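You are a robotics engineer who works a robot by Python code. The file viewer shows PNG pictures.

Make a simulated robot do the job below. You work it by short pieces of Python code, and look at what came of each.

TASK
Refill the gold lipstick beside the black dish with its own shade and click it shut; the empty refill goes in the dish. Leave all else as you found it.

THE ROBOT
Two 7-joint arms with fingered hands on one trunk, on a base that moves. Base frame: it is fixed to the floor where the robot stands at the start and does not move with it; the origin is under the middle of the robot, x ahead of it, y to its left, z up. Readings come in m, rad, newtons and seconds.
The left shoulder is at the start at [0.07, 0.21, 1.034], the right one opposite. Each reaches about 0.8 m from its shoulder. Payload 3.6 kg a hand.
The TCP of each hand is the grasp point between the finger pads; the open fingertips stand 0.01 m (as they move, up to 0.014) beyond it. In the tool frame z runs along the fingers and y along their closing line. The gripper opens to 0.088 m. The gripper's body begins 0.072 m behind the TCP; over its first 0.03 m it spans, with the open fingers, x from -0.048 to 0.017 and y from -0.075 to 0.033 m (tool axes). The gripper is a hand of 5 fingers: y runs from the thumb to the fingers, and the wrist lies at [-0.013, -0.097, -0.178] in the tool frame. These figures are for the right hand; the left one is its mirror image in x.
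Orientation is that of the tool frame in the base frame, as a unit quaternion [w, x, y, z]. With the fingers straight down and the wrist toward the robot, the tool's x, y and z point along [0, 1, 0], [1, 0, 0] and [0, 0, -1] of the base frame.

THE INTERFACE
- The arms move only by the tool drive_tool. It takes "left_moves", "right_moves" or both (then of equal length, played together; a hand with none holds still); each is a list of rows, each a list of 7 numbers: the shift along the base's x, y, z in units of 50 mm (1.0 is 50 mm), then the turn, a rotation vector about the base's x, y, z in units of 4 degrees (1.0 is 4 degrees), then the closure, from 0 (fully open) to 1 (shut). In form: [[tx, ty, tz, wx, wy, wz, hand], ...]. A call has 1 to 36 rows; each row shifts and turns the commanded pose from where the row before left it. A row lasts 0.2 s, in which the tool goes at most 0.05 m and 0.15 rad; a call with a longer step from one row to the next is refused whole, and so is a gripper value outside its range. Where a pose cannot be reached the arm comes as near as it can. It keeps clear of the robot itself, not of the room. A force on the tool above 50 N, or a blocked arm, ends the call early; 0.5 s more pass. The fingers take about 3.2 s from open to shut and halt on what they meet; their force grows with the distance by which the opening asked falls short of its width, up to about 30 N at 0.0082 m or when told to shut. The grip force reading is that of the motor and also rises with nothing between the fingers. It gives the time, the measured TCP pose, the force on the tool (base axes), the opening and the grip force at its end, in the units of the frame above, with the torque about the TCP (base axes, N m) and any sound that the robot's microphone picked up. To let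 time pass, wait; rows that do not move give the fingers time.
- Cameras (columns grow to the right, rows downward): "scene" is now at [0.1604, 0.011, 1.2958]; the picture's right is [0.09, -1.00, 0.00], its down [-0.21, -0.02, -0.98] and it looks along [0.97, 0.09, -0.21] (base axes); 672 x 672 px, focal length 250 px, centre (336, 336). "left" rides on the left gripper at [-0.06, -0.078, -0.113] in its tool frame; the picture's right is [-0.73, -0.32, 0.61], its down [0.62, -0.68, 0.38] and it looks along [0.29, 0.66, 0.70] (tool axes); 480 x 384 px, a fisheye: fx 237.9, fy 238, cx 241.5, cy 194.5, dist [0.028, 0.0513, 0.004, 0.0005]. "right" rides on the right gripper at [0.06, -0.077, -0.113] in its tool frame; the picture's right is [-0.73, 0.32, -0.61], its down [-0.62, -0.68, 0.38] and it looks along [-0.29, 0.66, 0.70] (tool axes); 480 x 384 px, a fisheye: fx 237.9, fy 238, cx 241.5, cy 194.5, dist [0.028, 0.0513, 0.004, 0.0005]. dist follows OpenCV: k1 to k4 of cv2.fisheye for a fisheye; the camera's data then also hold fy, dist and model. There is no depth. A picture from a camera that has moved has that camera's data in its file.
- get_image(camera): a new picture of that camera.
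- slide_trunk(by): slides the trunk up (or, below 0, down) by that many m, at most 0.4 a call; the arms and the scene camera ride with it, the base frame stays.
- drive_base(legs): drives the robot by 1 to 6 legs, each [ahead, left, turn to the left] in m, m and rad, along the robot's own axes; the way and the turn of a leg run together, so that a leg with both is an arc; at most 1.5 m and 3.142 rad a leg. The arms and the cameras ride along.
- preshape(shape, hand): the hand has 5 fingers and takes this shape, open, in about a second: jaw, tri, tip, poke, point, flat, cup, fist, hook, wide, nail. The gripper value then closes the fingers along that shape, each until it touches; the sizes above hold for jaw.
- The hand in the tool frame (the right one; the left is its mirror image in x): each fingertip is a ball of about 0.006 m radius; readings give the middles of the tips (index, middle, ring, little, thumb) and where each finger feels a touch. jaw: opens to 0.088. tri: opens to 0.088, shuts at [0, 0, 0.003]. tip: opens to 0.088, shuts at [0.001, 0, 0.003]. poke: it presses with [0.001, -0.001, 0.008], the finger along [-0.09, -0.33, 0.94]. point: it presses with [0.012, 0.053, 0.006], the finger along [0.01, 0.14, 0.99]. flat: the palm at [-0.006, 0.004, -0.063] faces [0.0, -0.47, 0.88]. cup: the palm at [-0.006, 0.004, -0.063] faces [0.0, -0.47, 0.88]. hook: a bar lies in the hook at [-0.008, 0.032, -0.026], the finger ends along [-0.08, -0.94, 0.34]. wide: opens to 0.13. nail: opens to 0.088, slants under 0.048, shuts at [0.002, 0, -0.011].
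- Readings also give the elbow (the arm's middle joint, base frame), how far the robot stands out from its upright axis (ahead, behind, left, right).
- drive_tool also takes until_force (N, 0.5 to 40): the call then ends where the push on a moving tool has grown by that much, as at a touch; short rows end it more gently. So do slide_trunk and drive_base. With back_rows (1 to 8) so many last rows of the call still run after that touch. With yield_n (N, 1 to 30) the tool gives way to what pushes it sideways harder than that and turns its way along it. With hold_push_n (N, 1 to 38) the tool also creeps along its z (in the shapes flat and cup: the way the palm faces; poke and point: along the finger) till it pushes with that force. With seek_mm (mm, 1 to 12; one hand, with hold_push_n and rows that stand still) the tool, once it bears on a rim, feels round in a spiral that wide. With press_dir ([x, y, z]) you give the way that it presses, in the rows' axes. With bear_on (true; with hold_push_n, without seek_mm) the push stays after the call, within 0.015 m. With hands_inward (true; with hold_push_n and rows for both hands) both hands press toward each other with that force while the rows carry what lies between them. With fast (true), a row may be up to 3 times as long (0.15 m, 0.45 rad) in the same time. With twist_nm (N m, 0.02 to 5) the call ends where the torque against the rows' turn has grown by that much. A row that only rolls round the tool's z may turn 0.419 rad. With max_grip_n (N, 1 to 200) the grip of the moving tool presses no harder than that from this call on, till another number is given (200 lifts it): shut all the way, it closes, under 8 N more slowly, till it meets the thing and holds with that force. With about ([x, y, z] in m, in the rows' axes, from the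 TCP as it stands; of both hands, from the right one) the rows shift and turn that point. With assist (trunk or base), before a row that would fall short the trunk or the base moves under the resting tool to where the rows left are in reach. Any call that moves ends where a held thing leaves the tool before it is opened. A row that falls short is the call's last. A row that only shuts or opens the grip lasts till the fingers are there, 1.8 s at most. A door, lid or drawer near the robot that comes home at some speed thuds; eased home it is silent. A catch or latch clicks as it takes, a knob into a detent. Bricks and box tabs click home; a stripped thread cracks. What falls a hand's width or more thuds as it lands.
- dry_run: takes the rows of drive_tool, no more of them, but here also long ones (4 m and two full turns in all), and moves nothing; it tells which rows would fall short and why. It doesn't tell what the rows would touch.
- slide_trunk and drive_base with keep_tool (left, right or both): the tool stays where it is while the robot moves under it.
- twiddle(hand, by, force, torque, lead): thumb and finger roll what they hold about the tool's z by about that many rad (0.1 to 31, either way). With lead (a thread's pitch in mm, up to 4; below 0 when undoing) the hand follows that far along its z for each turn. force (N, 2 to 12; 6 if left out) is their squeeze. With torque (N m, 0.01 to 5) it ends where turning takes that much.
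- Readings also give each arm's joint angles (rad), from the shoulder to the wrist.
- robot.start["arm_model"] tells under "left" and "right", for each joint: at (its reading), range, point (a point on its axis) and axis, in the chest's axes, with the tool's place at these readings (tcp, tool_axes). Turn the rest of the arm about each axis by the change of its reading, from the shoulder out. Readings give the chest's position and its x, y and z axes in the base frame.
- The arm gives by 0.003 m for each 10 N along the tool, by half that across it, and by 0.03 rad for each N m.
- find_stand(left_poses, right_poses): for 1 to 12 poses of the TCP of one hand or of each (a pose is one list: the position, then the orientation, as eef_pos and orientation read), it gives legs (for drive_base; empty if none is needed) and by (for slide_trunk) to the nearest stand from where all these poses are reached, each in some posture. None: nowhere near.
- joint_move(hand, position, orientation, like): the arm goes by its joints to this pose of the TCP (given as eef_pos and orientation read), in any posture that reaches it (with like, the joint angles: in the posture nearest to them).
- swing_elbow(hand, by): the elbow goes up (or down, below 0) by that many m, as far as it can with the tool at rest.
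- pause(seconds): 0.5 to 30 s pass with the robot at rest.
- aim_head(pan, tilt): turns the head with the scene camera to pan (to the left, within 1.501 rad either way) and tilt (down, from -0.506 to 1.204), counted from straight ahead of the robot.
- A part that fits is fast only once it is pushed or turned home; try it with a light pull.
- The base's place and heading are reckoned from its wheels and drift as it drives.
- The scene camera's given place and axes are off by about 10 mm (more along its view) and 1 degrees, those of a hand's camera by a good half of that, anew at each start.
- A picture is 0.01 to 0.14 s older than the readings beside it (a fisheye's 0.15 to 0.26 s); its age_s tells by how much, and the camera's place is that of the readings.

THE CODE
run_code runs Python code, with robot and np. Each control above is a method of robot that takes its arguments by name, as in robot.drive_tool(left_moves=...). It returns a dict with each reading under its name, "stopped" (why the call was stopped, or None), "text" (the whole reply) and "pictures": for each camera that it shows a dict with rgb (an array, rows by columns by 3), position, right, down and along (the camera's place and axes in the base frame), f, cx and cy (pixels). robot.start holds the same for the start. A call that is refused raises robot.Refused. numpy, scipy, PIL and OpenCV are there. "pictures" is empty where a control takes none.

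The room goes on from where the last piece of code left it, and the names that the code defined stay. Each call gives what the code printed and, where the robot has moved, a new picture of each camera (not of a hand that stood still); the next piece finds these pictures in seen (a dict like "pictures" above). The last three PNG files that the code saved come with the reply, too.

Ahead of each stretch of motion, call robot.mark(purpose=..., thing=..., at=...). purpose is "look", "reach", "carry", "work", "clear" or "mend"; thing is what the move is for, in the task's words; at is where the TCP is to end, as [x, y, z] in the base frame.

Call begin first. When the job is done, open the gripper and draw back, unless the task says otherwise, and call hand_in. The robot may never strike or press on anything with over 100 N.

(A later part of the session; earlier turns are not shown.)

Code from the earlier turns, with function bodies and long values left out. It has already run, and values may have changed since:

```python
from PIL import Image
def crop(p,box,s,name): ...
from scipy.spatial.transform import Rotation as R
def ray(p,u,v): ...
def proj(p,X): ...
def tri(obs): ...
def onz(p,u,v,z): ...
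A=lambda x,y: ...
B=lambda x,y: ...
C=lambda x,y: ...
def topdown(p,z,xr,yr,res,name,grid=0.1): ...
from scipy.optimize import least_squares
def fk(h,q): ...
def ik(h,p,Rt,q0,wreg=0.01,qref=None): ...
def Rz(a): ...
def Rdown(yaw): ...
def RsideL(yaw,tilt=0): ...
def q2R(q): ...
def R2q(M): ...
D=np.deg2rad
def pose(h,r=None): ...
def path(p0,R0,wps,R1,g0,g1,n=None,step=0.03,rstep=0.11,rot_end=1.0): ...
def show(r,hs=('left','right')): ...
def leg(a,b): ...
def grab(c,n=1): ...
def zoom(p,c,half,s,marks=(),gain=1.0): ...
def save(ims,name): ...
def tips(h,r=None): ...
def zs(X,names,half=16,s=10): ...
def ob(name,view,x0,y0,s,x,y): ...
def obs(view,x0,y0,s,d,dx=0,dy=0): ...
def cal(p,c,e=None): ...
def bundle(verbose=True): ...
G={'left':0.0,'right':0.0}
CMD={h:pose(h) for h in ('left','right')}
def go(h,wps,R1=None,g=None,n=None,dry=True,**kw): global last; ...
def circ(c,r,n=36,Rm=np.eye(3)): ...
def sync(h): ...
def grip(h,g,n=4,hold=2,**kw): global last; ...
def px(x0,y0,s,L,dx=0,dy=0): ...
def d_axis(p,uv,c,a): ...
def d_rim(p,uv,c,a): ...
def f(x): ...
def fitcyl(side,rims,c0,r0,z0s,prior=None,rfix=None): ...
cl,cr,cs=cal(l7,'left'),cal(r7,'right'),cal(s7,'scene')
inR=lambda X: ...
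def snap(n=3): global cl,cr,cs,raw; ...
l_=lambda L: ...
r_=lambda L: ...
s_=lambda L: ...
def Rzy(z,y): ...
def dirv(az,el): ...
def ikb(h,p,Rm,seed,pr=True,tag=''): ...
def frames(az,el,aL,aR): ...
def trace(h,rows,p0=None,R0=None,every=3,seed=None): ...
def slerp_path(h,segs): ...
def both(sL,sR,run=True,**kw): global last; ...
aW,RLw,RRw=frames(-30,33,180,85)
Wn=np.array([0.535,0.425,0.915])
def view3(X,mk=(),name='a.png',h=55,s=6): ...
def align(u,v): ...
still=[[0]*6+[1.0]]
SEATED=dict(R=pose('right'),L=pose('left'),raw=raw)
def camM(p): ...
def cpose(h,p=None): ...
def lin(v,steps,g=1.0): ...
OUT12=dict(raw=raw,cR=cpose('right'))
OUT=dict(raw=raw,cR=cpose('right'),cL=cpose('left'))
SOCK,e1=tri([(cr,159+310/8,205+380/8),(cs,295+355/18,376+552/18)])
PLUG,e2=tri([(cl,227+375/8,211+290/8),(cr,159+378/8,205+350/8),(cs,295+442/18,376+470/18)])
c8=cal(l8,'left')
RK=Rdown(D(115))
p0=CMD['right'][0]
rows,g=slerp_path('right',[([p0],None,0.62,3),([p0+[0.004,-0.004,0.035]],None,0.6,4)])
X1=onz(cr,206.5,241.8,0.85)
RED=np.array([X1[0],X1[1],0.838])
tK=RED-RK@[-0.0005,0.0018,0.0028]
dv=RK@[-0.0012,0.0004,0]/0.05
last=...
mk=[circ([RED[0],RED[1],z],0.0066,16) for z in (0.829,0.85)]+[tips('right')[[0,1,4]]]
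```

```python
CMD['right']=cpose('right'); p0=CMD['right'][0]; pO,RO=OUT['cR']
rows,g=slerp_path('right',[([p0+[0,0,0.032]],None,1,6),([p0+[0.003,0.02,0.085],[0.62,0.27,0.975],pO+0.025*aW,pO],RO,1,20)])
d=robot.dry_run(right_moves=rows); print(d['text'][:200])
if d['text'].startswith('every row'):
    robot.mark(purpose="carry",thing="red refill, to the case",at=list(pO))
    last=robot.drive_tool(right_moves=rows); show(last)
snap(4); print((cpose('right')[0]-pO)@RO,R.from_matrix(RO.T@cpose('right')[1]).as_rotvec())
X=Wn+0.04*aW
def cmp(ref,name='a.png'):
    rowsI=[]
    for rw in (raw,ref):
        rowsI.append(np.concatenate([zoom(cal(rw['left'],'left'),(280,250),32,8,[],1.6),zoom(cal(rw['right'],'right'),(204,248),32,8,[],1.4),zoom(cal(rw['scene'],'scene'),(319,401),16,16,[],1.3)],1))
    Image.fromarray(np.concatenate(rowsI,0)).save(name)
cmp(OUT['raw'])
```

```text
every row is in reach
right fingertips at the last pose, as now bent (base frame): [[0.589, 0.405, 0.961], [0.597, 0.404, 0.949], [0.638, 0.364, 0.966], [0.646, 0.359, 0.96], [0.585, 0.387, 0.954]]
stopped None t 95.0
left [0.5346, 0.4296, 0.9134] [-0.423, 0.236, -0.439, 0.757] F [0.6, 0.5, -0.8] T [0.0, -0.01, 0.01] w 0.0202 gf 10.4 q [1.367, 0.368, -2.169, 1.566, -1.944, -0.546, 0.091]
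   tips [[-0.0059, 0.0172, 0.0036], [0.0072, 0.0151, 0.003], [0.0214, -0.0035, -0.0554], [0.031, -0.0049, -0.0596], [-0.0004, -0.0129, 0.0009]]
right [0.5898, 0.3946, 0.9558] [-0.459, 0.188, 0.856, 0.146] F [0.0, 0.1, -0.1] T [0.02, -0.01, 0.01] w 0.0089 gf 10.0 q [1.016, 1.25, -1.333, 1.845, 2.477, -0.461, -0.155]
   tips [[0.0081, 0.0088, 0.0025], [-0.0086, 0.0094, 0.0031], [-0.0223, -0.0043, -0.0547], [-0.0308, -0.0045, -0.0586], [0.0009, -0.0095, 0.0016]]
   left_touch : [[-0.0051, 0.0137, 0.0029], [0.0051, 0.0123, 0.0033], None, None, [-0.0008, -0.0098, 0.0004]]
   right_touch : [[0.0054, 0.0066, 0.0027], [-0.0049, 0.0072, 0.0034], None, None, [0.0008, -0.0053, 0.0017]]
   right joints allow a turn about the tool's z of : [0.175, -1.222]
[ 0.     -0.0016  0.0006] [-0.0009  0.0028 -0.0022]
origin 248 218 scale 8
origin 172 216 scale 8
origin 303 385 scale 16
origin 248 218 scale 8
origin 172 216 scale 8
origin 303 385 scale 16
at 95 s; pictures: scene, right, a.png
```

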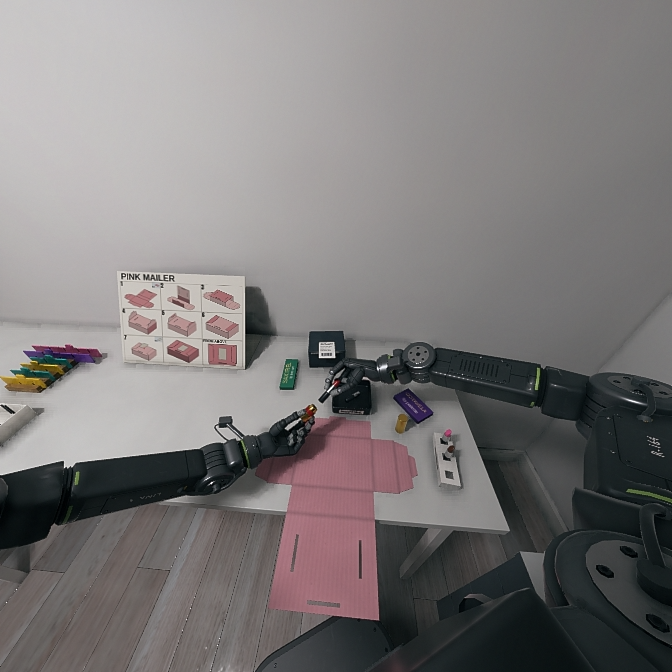

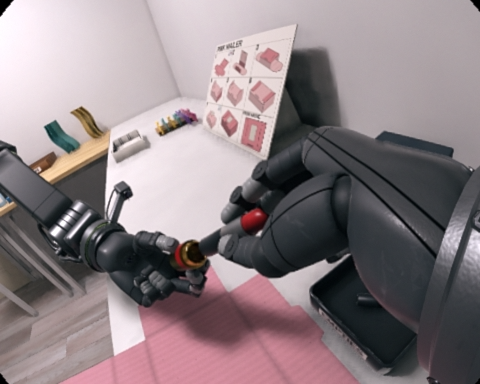

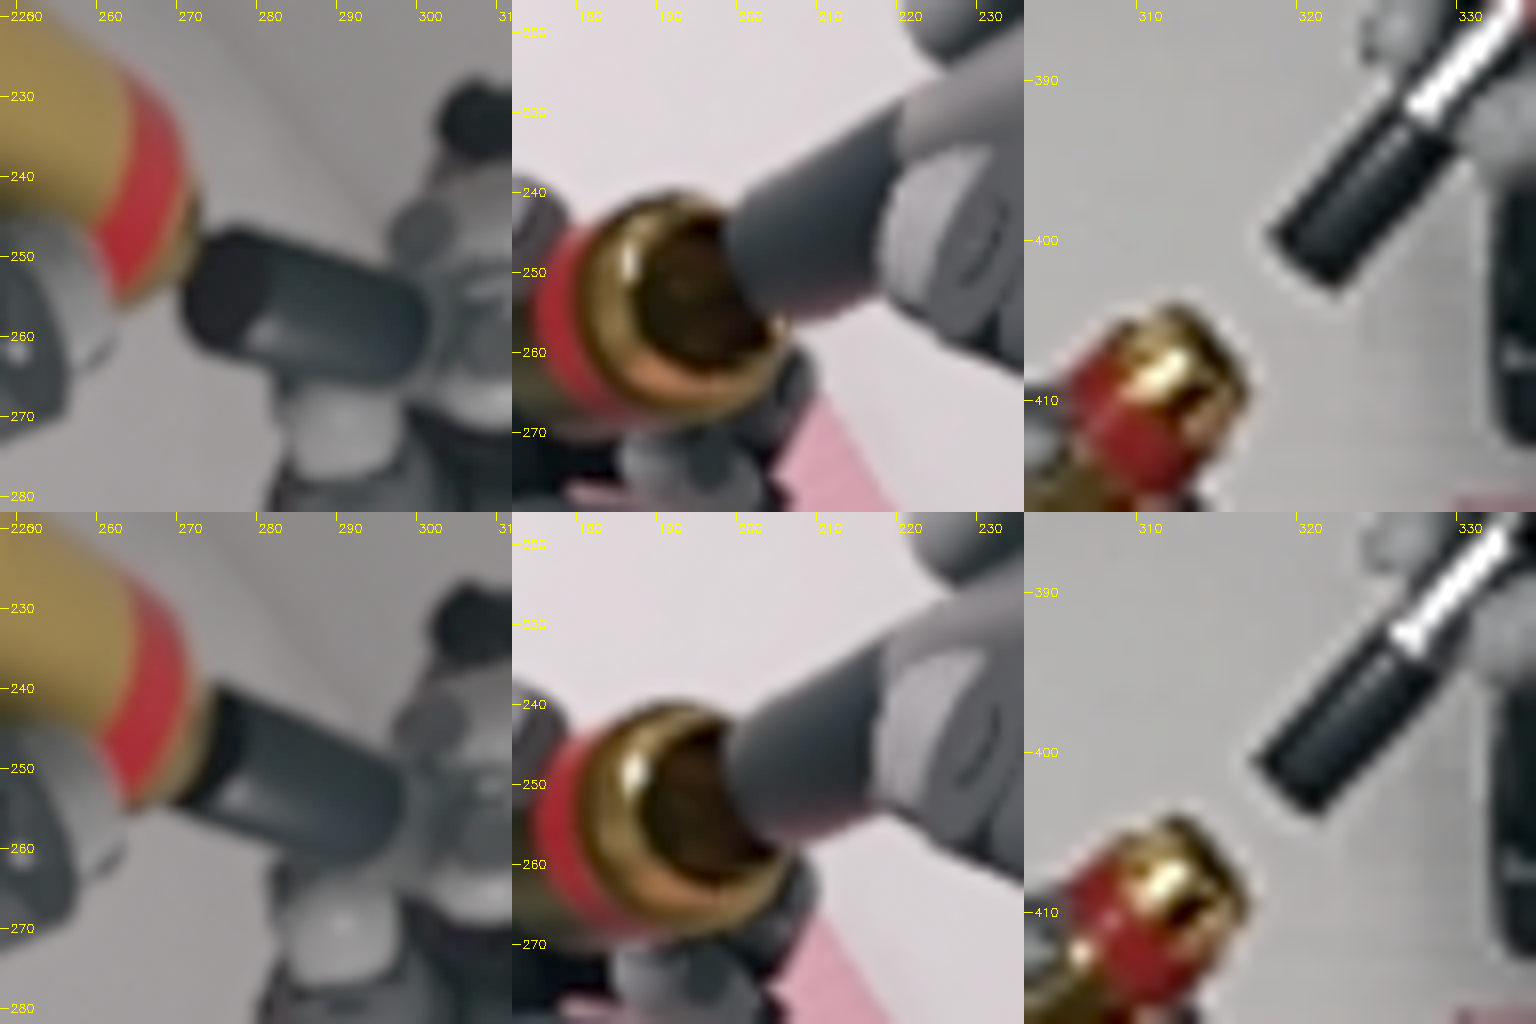

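```python
def fitax(side,rims,c0,r0,s0s,F=None,label='',pts=()):
    F=RO if F is None else F   # frame: z points into the case
    def un(x):
        a=F@np.array([x[2],x[3],1.]); a/=np.linalg.norm(a); c=c0+F@np.array([x[0],x[1],0]); return c,a
    def f(x):
        c,a=un(x)
        res=[(d_axis(p,u,c,a)-x[4]) for p,u in side]+[(d_rim(p,u,c+a*s,a)-x[4])*abs(ray(p,*u)[1]@a) for L_,s in zip(rims,x[5:]) for p,u in L_]
        res+=[1.5*d_axis(p,u,c,a) for p,u in pts]
        return np.array(res+[x[2]*0.0005,x[3]*0.0005])
    s=least_squares(f,[0,0,0,0,r0,*s0s],x_scale=0.001); c,a=un(s.x)
    print(label,'lat mm',(s.x[:2]*1000).round(2),'tilt deg',np.degrees(s.x[2:4]).round(1),'r',(s.x[4]*1000).round(2),'s',(s.x[5:]*1000).round(1),'res',(s.fun*1000).round(1))
    return c,a,s.x
def mk3(rw,dy=0):
    a,b,c=cal(rw['left'],'left'),cal(rw['right'],'right'),cal(rw['scene'],'scene')
    return (lambda L:[(a,u) for u in px(248,218,8,L,0,dy)]),(lambda L:[(b,u) for u in px(172,216,8,L,512,dy)]),(lambda L:[(c,u) for u in px(303,385,16,L,1024,dy)])
l_,r_,s_=mk3(raw)
sN=l_([(245,223),(320,242),(385,258),(210,351),(270,364),(370,389)])+r_([(752,189),(820,147),(895,101),(815,321),(880,299)]); sS=s_([(1275,226),(1330,165),(1390,96),(1345,287),(1400,220),(1455,155)])
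rim=[l_([(181,290),(195,243),(268,285)])+r_([(722,245),(745,300)])]
cN,aN,xN=fitax(sN,rim,PLUG,0.0065,[0],label='new',pts=[(cr,(248,225.7))]); fitax(sN+sS,rim,PLUG,0.0065,[0],label='new+scene',pts=[(cr,(248,225.7))])
fitax([],[],SOCK,0.011,[],label='case',pts=[(cl,(230.7,227)),(cl,(261.5,241.5)),(cr,(172+192/8,216+294/8)),(cr,(178.5,259.5))]+s_([(1215,355)])+[(cs,(302.2,419.6))])
l_,r_,s_=mk3(OUT['raw'],512)
sO=l_([(230,685),(300,711),(360,734),(185,808),(250,832),(330,864)])+r_([(748,712),(810,676),(878,638),(815,840),(868,820)]); sS=s_([(1258,754),(1315,692),(1380,622),(1325,810),(1380,747),(1435,686)])
rim=[r_([(724,770),(750,822)])]
cO,aO,xO=fitax(sO,rim,PLUG,0.0065,[0],label='old',pts=[(cal(OUT['raw']['right'],'right'),(246.3,228))]); fitax(sO+sS,rim,PLUG,0.0065,[0],label='old+scene',pts=[(cal(OUT['raw']['right'],'right'),(246.3,228))])
print((SOCK-PLUG)@RO)
```

```text
new lat mm [ 3.04 -2.54] tilt deg [ 1.5 -5.4] r 6.68 s [-4.6] res [ 0.4  0.3  0.3 -0.9 -0.6  0.5 -0.4 -0.2  0.   0.1  0.7 -2.1 -1.  -0.2  1.4  1.6  0.1  0.  -0. ]
new+scene lat mm [ 2.89 -3.41] tilt deg [ 1.5 -6. ] r 6.6 s [-5.4] res [ 0.9  0.8  0.6 -1.2 -0.8  0.4  0.2  0.4  0.5 -0.5  0.2 -0.6 -1.  -1.1  0.4  0.2  0.2 -2.1 -0.7  0.2  1.6  1.5  0.4  0.  -0.1]
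case lat mm [-2.88  0.93] tilt deg [1.  1.7] r 11.0 s [] res [1.6 0.5 2.8 2.1 2.1 3.2 0.  0. ]
old lat mm [0.03 1.78] tilt deg [-1.5 -1.3] r 6.61 s [3.5] res [-0.5 -0.1  0.2 -0.4 -0.3  0.3  0.2  0.2  0.   0.   0.3  0.1 -0.1  0.  -0.  -0. ]
old+scene lat mm [-0.56  0.27] tilt deg [-2.1 -2. ] r 6.46 s [2.3] res [ 0.5  0.8  1.1 -0.9 -0.7 -0.2  1.6  1.4  1.1 -1.2 -0.8 -1.7 -1.8 -2.   1.   0.8  0.8  0.6 -0.4  0.9 -0.  -0. ]
[ 0.0007 -0.0007  0.0144]
at 95 s; pictures: none, as the robot has not moved
```

```python
def adjust(h,pivot,lat,tilt,adv,n=5,F=None):
    F=RO if F is None else F
    p0,R0=cpose(h); z0=F[:,2]; z1=F@np.array([D(tilt[0]),D(tilt[1]),1.]); z1/=np.linalg.norm(z1); dR=align(z0,z1)
    p1=pivot+dR@(p0-pivot)+F@np.array([lat[0],lat[1],adv])/1000
    return path(p0,R0,[p1],dR@R0,G[h],G[h],n=n),p1,dR@R0
rows,p1,R1=adjust('right',cN-0.004*aN,(-3.0,3.7),(-2.8,4.7),11.5,n=6)
robot.mark(purpose="carry",thing="red refill, to the case",at=list(p1))
last=robot.drive_tool(left_moves=still*len(rows),right_moves=rows,max_grip_n=18); show(last)
snap(4); print((cpose('right')[0]-p1)@RO,R.from_matrix(R1.T@cpose('right')[1]).as_rotvec())
cmp(OUT12['raw'])
```

```text
stopped None t 96.7
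left [0.5346, 0.4295, 0.9133] [-0.423, 0.236, -0.439, 0.757] F [0.5, 0.1, -0.1] T [-0.01, -0.02, -0.01] w 0.0182 gf 18.3 q [1.367, 0.367, -2.169, 1.566, -1.944, -0.546, 0.091]
   tips [[-0.0069, 0.0158, 0.0031], [0.0072, 0.0151, 0.003], [0.0214, -0.0035, -0.0554], [0.031, -0.0049, -0.0596], [-0.0012, -0.012, 0.0017]]
right [0.5851, 0.4003, 0.9481] [-0.428, 0.21, 0.862, 0.173] F [0.1, -0.2, 0.3] T [-0.05, -0.02, 0.0] w 0.0079 gf 17.6 q [1.044, 1.262, -1.405, 1.925, 2.349, -0.293, -0.068]
   tips [[0.0072, 0.0086, 0.0029], [-0.0066, 0.0097, 0.0032], [-0.0223, -0.0043, -0.0547], [-0.0308, -0.0045, -0.0586], [-0.0002, -0.0081, 0.0008]]
   left_touch : [[-0.005, 0.0141, 0.0034], [0.0039, 0.0118, 0.0036], None, None, [-0.0014, -0.0086, 0.0017]]
   right_touch : [[0.0037, 0.0073, 0.0028], [-0.0038, 0.0077, 0.0037], None, None, [-0.0002, -0.0046, 0.0014]]
   left joints allow a turn about the tool's z of : [0.175, -1.047]
   right joints allow a turn about the tool's z of : [0.0, -1.396]
[-0.0011  0.0017  0.0008] [ 0.0044 -0.0024 -0.0004]
origin 248 218 scale 8
origin 172 216 scale 8
origin 303 385 scale 16
origin 248 218 scale 8
origin 172 216 scale 8
origin 303 385 scale 16
at 97 s; pictures: scene, right, a.png
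```

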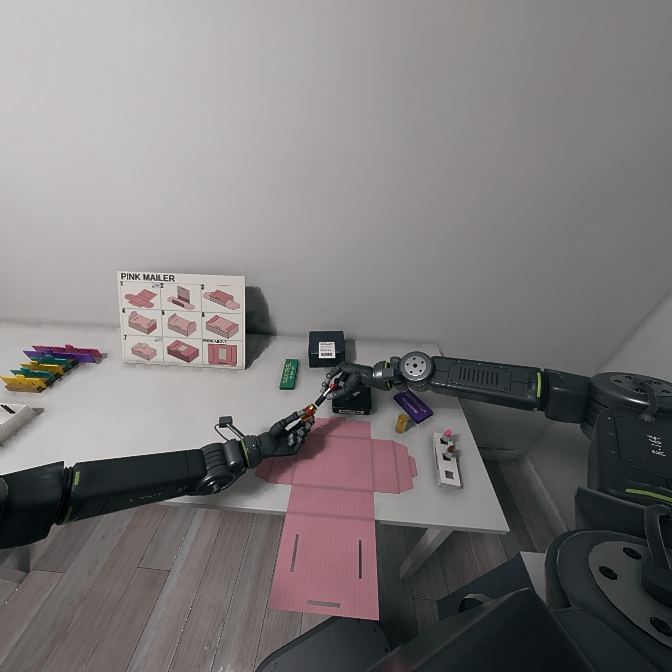

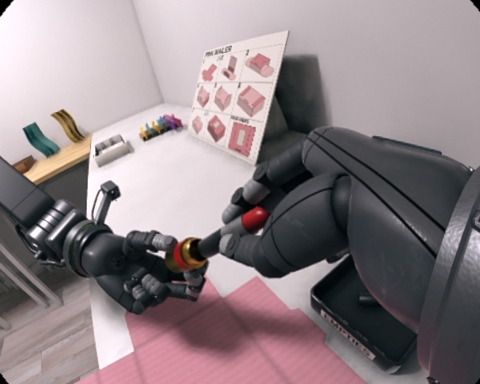

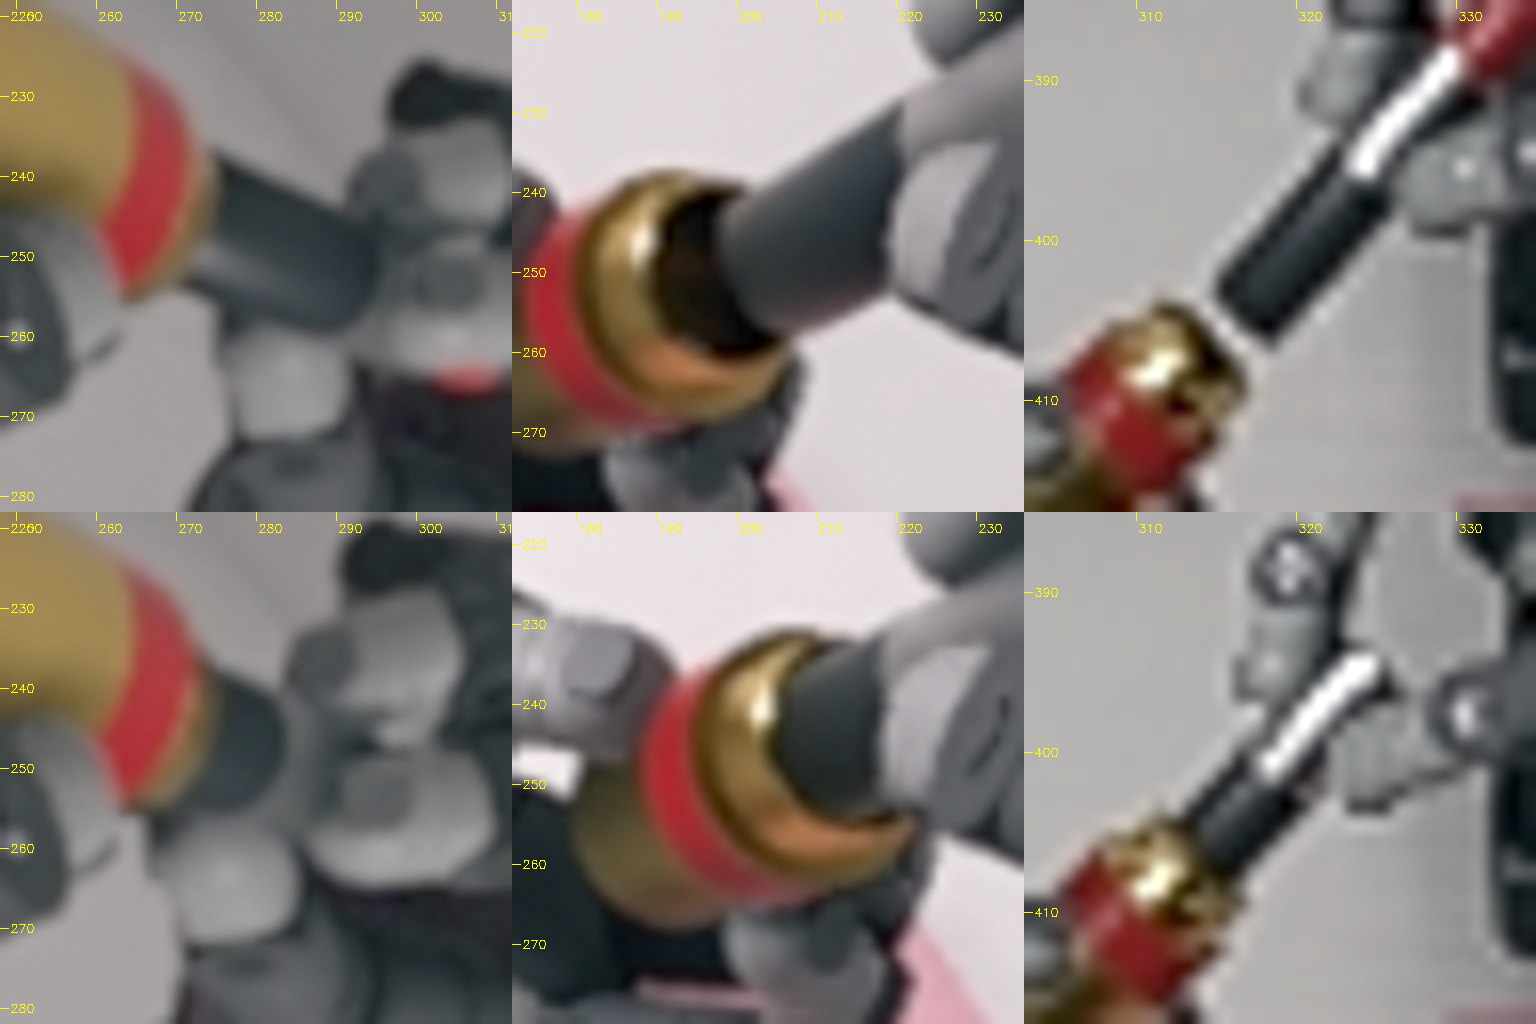

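```python
PRE=cpose('right'); zW=RO[:,2]
robot.mark(purpose="work",thing="red refill (insert)",at=list(PRE[0]+0.029*zW))
rows=[[*map(float,RO@[0.001,0.0003,0.001]/0.05),0,0,0,1]]+lin(zW,[0.001,0.0015,0.0015,0.0015,0.002,0.003,0.004,0.004])
last=robot.drive_tool(right_moves=rows,until_force=3); show(last)
snap(3); print((cpose('right')[0]-PRE[0])@RO)
cmp(OUT12['raw'])
```

```text
stopped None t 99.0
left [0.5341, 0.4297, 0.9131] [-0.423, 0.236, -0.439, 0.757] F [-0.7, 0.3, -1.2] T [0.0, 0.0, 0.02] w 0.0182 gf 17.8 q [1.367, 0.368, -2.171, 1.566, -1.946, -0.548, 0.091]
   tips [[-0.0069, 0.0158, 0.0031], [0.0072, 0.0151, 0.003], [0.0214, -0.0035, -0.0554], [0.031, -0.0049, -0.0596], [-0.0012, -0.012, 0.0017]]
right [0.5699, 0.4087, 0.9386] [-0.428, 0.21, 0.862, 0.174] F [1.3, -0.1, -0.3] T [-0.02, -0.04, -0.02] w 0.0066 gf 18.3 q [1.056, 1.234, -1.454, 1.946, 2.288, -0.236, -0.019]
   tips [[0.0095, 0.0085, 0.0033], [-0.0039, 0.0103, 0.0034], [-0.0223, -0.0043, -0.0547], [-0.0308, -0.0045, -0.0586], [0.0013, -0.0087, 0.0017]]
   left_touch : [[-0.0048, 0.0146, 0.0032], [0.0038, 0.0115, 0.0038], None, None, [-0.0007, -0.0096, 0.0018]]
   right_touch : [[0.0058, 0.0065, 0.0023], [-0.0018, 0.008, 0.0052], None, None, [0.0014, -0.0049, 0.0013]]
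   right joints allow a turn about the tool's z of : [0.0, -1.396]
[ 0.0018 -0.0015  0.0186]
origin 248 218 scale 8
origin 172 216 scale 8
origin 303 385 scale 16
origin 248 218 scale 8
origin 172 216 scale 8
origin 303 385 scale 16
at 99 s; pictures: scene, right, a.png
```

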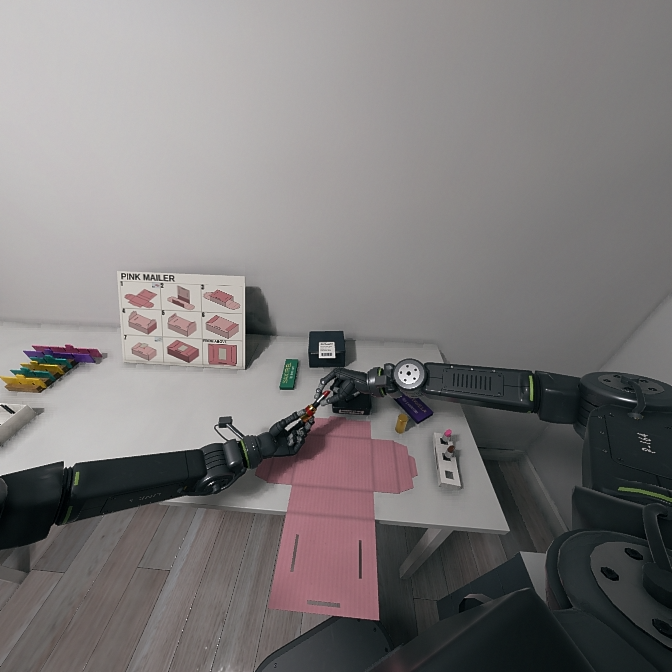

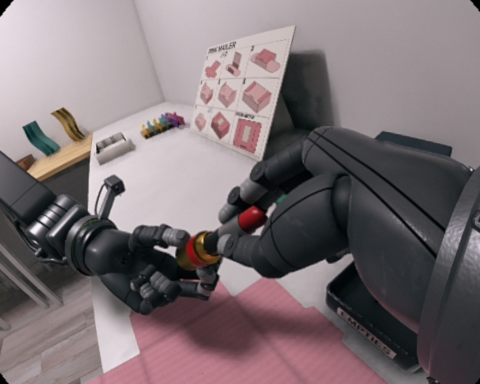

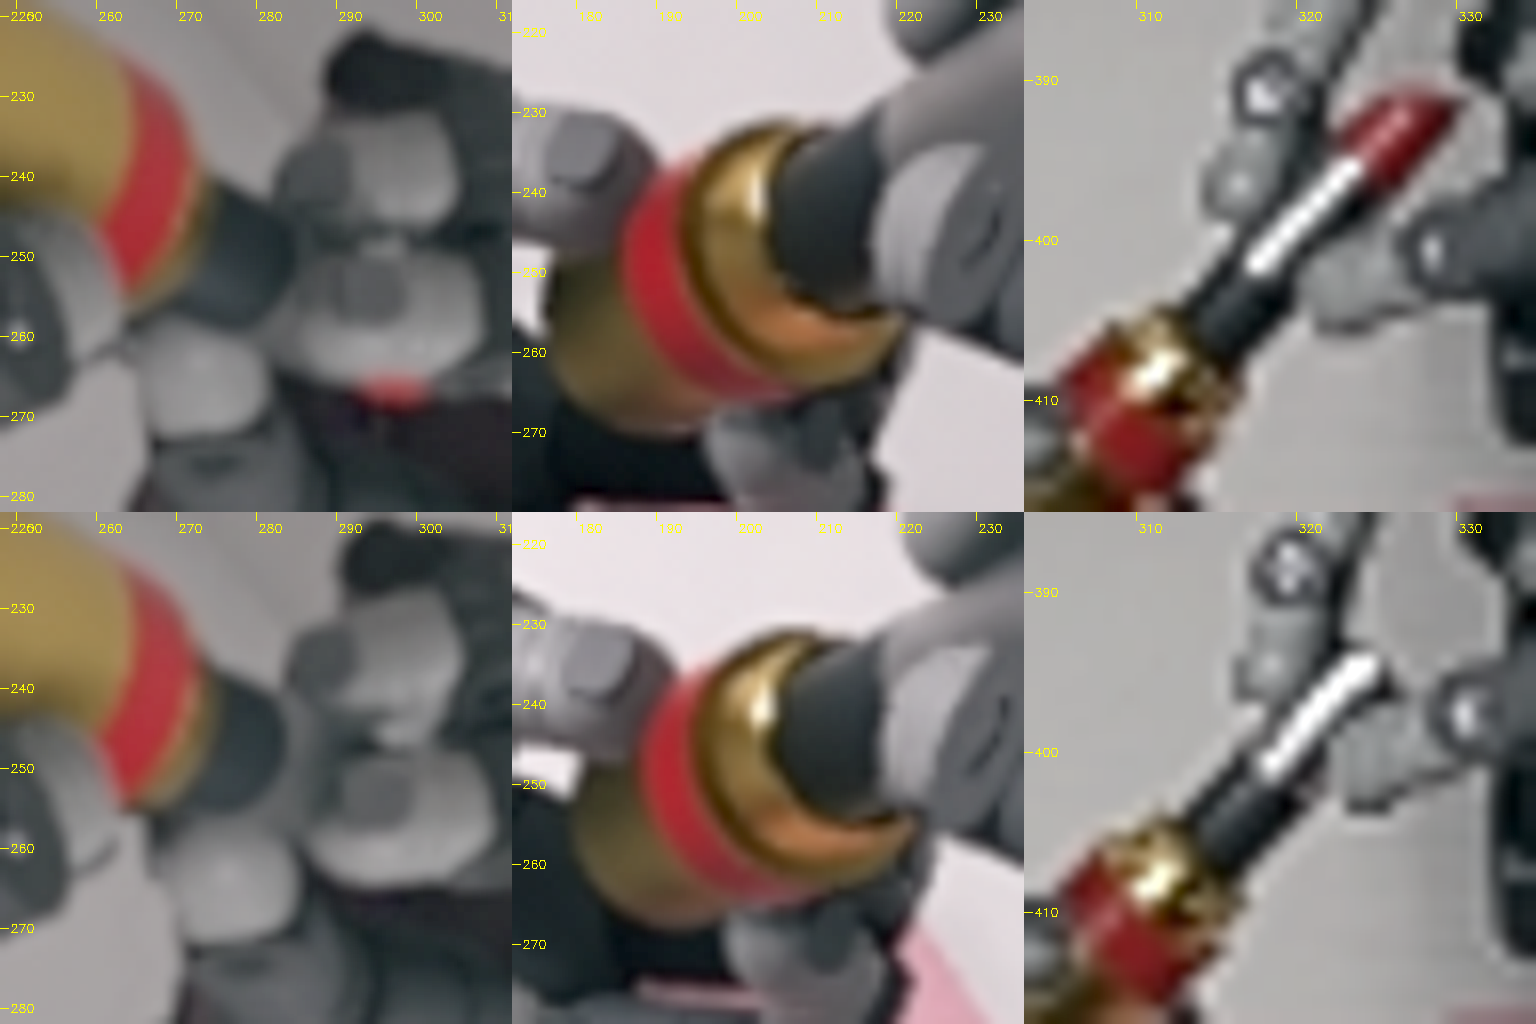

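```python
robot.mark(purpose="work",thing="red refill (press home)",at=list(PRE[0]+0.031*zW))
rows=[[*map(float,RO@[-0.0007,0.0007,0.003]/0.05),0,0,0,1]]*2+lin(zW,[0.002,0.002,0.0015,0.0015,0.001,0.001,0.001,0.001,0.001])
last=robot.drive_tool(right_moves=rows,until_force=9,max_grip_n=15); show(last)
snap(3); print((cpose('right')[0]-PRE[0])@RO,(cpose('left')[0]-OUT['cL'][0])@RO)
def cmp2(ref,name='a.png'):
    rowsI=[]
    for rw in (raw,ref):
        rowsI.append(np.concatenate([zoom(cal(rw['left'],'left'),(255,240),42,6,[],1.6),zoom(cal(rw['right'],'right'),(224,238),42,6,[],1.4),zoom(cal(rw['scene'],'scene'),(314,406),18,14,[],1.3)],1))
    Image.fromarray(np.concatenate(rowsI,0)).save(name)
cmp2(SEATED['raw'])
```

```text
stopped None t 101.9
left [0.5329, 0.4308, 0.912] [-0.424, 0.237, -0.439, 0.756] F [-5.7, 3.7, -1.1] T [-0.05, -0.07, 0.04] w 0.0175 gf 18.3 q [1.365, 0.372, -2.171, 1.566, -1.946, -0.55, 0.089]
   tips [[-0.0081, 0.0163, 0.0028], [0.0066, 0.0148, 0.0031], [0.0214, -0.0035, -0.0554], [0.031, -0.0049, -0.0596], [0.0004, -0.0136, 0.0011]]
right [0.5601, 0.4163, 0.9287] [-0.427, 0.211, 0.862, 0.175] F [6.3, -3.9, 0.7] T [-0.04, -0.05, -0.01] w 0.0065 gf 15.0 q [1.073, 1.201, -1.503, 1.948, 2.238, -0.187, 0.021]
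   tips [[0.009, 0.0122, 0.0042], [-0.0081, 0.0036, 0.0011], [-0.0223, -0.0043, -0.0547], [-0.0308, -0.0045, -0.0586], [0.0021, -0.0054, 0.001]]
   left_touch : [[-0.0059, 0.0126, 0.0027], [0.0054, 0.0122, 0.0027], None, None, [-0.0002, -0.0091, 0.0019]]
   right_touch : [[0.0072, 0.0097, 0.0038], [-0.0044, 0.0056, 0.0033], None, None, [0.0025, -0.0018, 0.0019]]
   right joints allow a turn about the tool's z of : [0.0, -1.571]
[-0.0002  0.001   0.0352] [-0.0009  0.0009  0.0023]
origin 213 198 scale 6
origin 182 196 scale 6
origin 296 388 scale 14
origin 213 198 scale 6
origin 182 196 scale 6
origin 296 388 scale 14
at 102 s; pictures: scene, right, a.png
```

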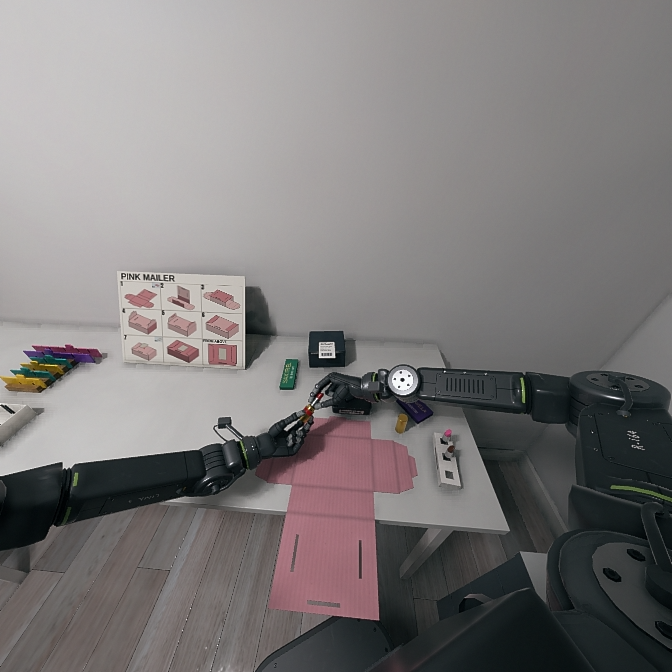

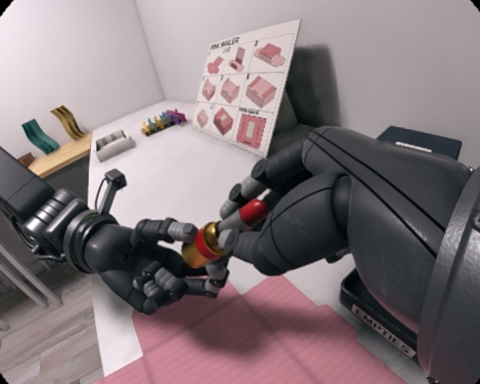

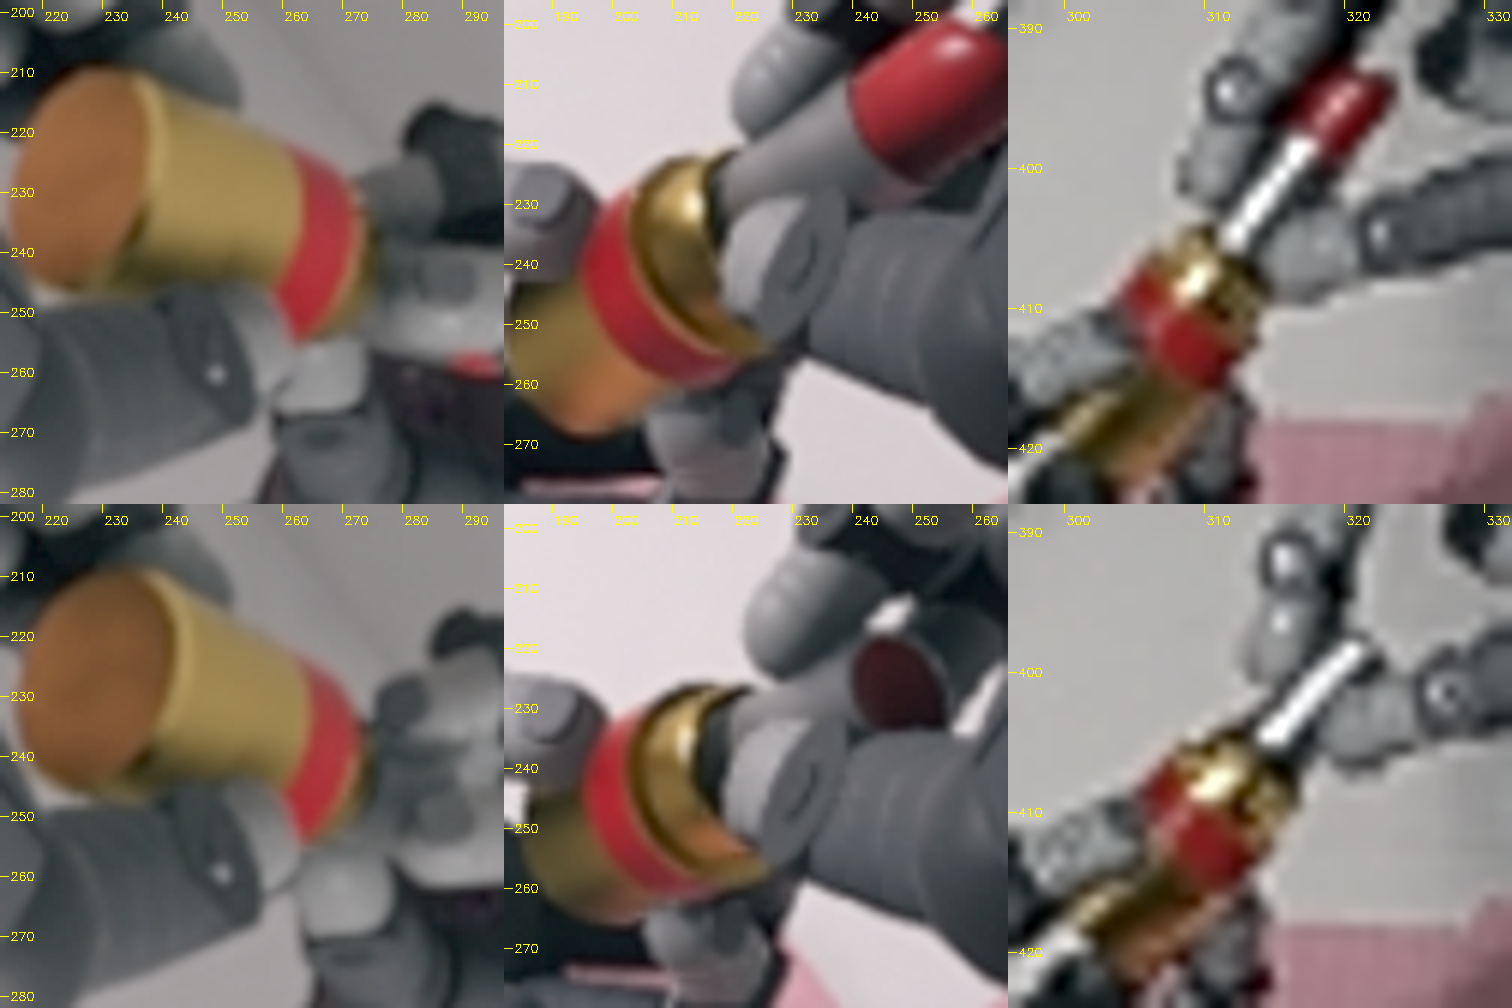

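```python
PRESSED=dict(raw=raw,cR=cpose('right'))
robot.mark(purpose="work",thing="red refill (light pull to check)",at=list(cpose('right')[0]-0.006*zW))
rows=[[*map(float,RO@[-0.0005,-0.0007,-0.0015]/0.05),0,0,0,1]]*4+still*3
last=robot.drive_tool(right_moves=rows,max_grip_n=11); show(last)
snap(3); print((cpose('right')[0]-PRE[0])@RO,(cpose('left')[0]-OUT['cL'][0])@RO, 'axial F',np.array(last['right_mean force'])@RO,np.array(last['left_mean force'])@RO)
cmp2(SEATED['raw'])
```

```text
stopped None t 103.6
left [0.5351, 0.4295, 0.9128] [-0.424, 0.236, -0.439, 0.757] F [-0.6, -0.2, -0.1] T [-0.01, -0.01, 0.0] w 0.0176 gf 17.5 q [1.367, 0.368, -2.171, 1.566, -1.944, -0.546, 0.089]
   tips [[-0.0077, 0.0166, 0.0036], [0.0078, 0.0138, 0.0025], [0.0214, -0.0035, -0.0554], [0.031, -0.0049, -0.0596], [-0.0005, -0.013, 0.0018]]
right [0.5617, 0.4108, 0.9292] [-0.428, 0.21, 0.862, 0.173] F [0.9, -0.9, 0.9] T [0.04, 0.02, -0.01] w 0.0064 gf 8.0 q [1.045, 1.215, -1.471, 1.951, 2.258, -0.202, -0.003]
   tips [[0.009, 0.0122, 0.0042], [-0.0077, 0.0054, 0.0024], [-0.0223, -0.0043, -0.0547], [-0.0308, -0.0045, -0.0586], [-0.0002, -0.0073, 0.0011]]
   left_mean force : [-1.51, 0.9, -0.81]
   left_touch : [[-0.0061, 0.0123, 0.0028], [0.0046, 0.0124, 0.0034], None, None, [-0.0011, -0.0088, 0.0025]]
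   right_mean force : [1.75, -0.49, 0.52]
   right_touch : [[0.007, 0.0098, 0.0041], [-0.0038, 0.0048, 0.0042], None, None, [-0.0009, -0.002, 0.0014]]
   right joints allow a turn about the tool's z of : [0.0, -1.396]
[-0.0019 -0.0014  0.0311] [-0.001  -0.0001 -0.0008] axial F [-0.5486  0.4045 -1.7631] [0.2627 0.0476 1.917 ]
origin 213 198 scale 6
origin 182 196 scale 6
origin 296 388 scale 14
origin 213 198 scale 6
origin 182 196 scale 6
origin 296 388 scale 14
at 104 s; pictures: scene, right, a.png
```

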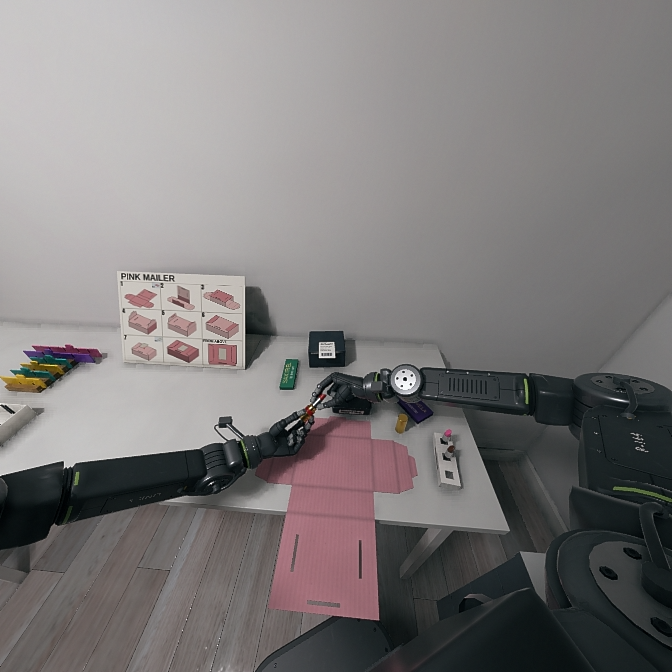

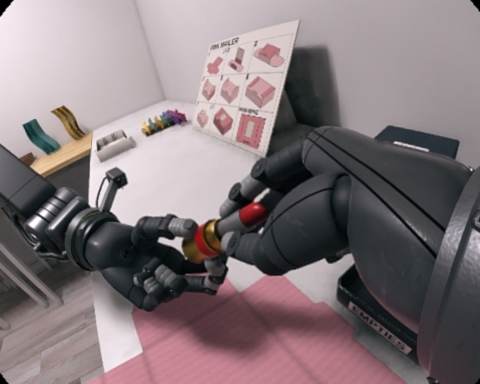

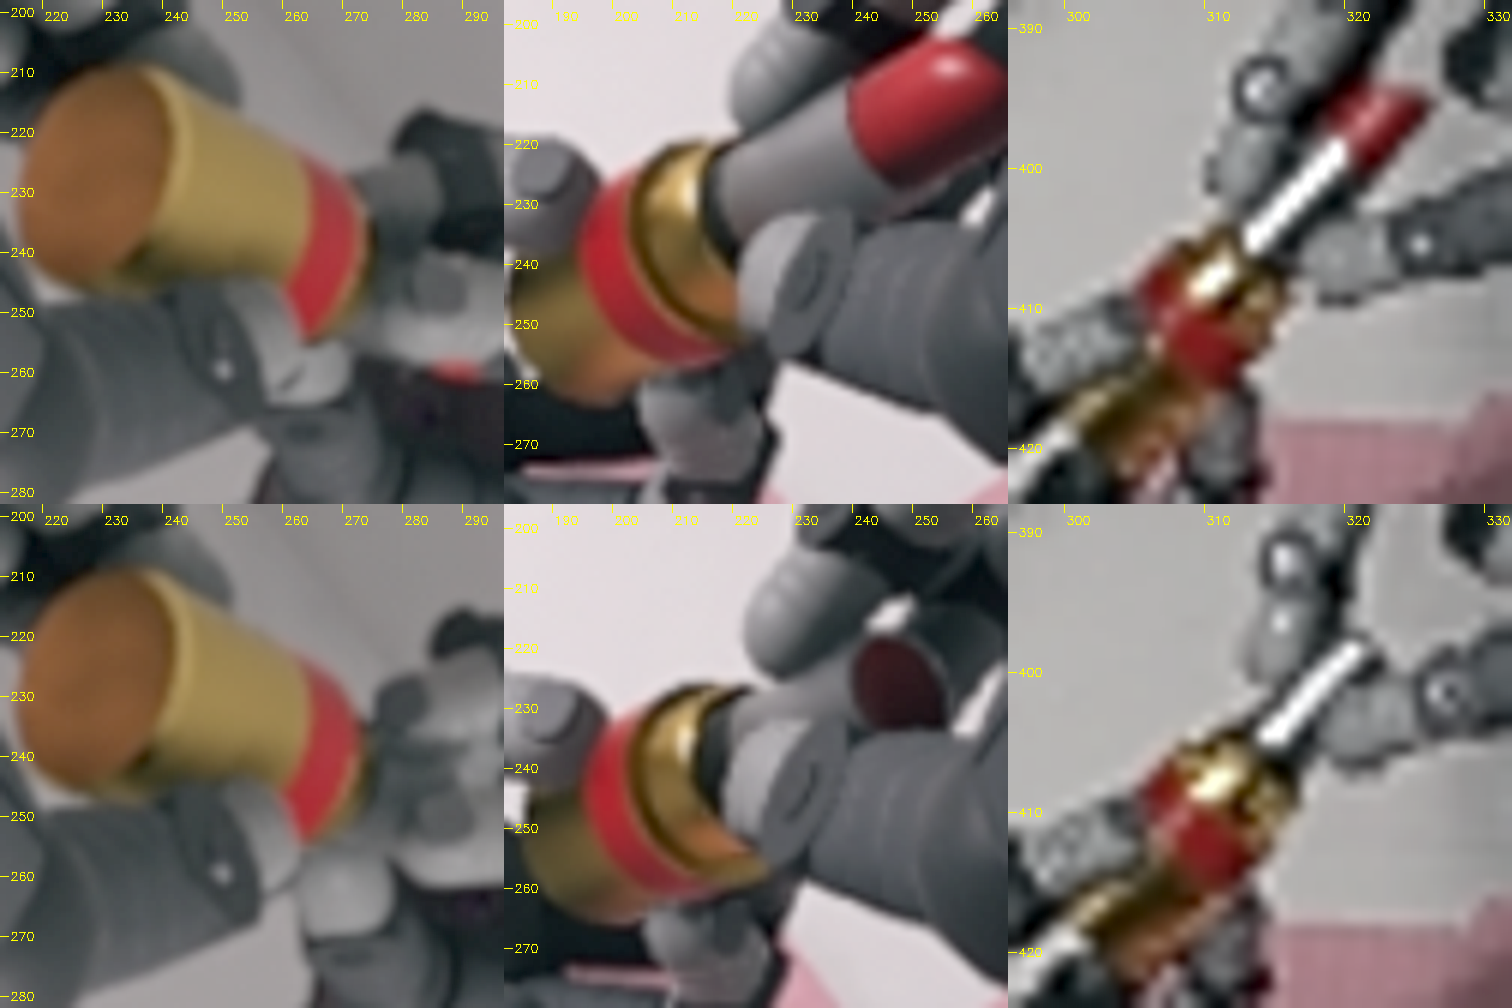

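```python
robot.mark(purpose="work",thing="red refill (light pull to check)",at=list(cpose('right')[0]-0.003*zW))
rows=[[*map(float,RO@[0.0003,0.0003,-0.001]/0.05),0,0,0,1]]*3+still*3
last=robot.drive_tool(right_moves=rows); show(last)
snap(3); print((cpose('right')[0]-PRE[0])@RO,(cpose('left')[0]-OUT['cL'][0])@RO, 'axial F',np.array(last['right_mean force'])@RO,np.array(last['left_mean force'])@RO)
cmp2(SEATED['raw'])
```

```text
stopped None t 104.9
left [0.5355, 0.4293, 0.9132] [-0.424, 0.236, -0.439, 0.757] F [0.4, -0.2, 0.3] T [0.01, -0.01, 0.01] w 0.0176 gf 18.1 q [1.367, 0.368, -2.169, 1.566, -1.944, -0.546, 0.089]
   tips [[-0.0067, 0.0167, 0.0044], [0.0078, 0.0138, 0.0025], [0.0214, -0.0035, -0.0554], [0.031, -0.0049, -0.0596], [-0.0033, -0.0133, 0.0023]]
right [0.5643, 0.412, 0.9319] [-0.428, 0.21, 0.862, 0.174] F [0.4, -0.2, -0.8] T [-0.03, 0.01, -0.03] w 0.0088 gf 7.3 q [1.044, 1.215, -1.461, 1.944, 2.264, -0.215, -0.007]
   tips [[0.009, 0.0122, 0.0042], [-0.0077, 0.0054, 0.0024], [-0.0223, -0.0043, -0.0547], [-0.0308, -0.0045, -0.0586], [-0.0002, -0.0073, 0.0011]]
   left_mean force : [-0.22, 0.22, 0.79]
   left_touch : [[-0.0057, 0.0143, 0.0032], [0.0043, 0.0125, 0.0045], None, None, [-0.0027, -0.0085, 0.002]]
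   right_mean force : [0.06, -0.07, -1.3]
   right_touch : [[0.0066, 0.0096, 0.0028], [-0.0036, 0.0054, 0.004], None, None, [0.0016, -0.0034, 0.0008]]
   right joints allow a turn about the tool's z of : [0.0, -1.396]
[-0.0021 -0.001   0.0289] [-0.0009  0.     -0.0014] axial F [-1.1347 -0.1291  0.6279] [ 0.8173  0.1517 -0.173 ]
origin 213 198 scale 6
origin 182 196 scale 6
origin 296 388 scale 14
origin 213 198 scale 6
origin 182 196 scale 6
origin 296 388 scale 14
at 105 s; pictures: scene, a.png
```

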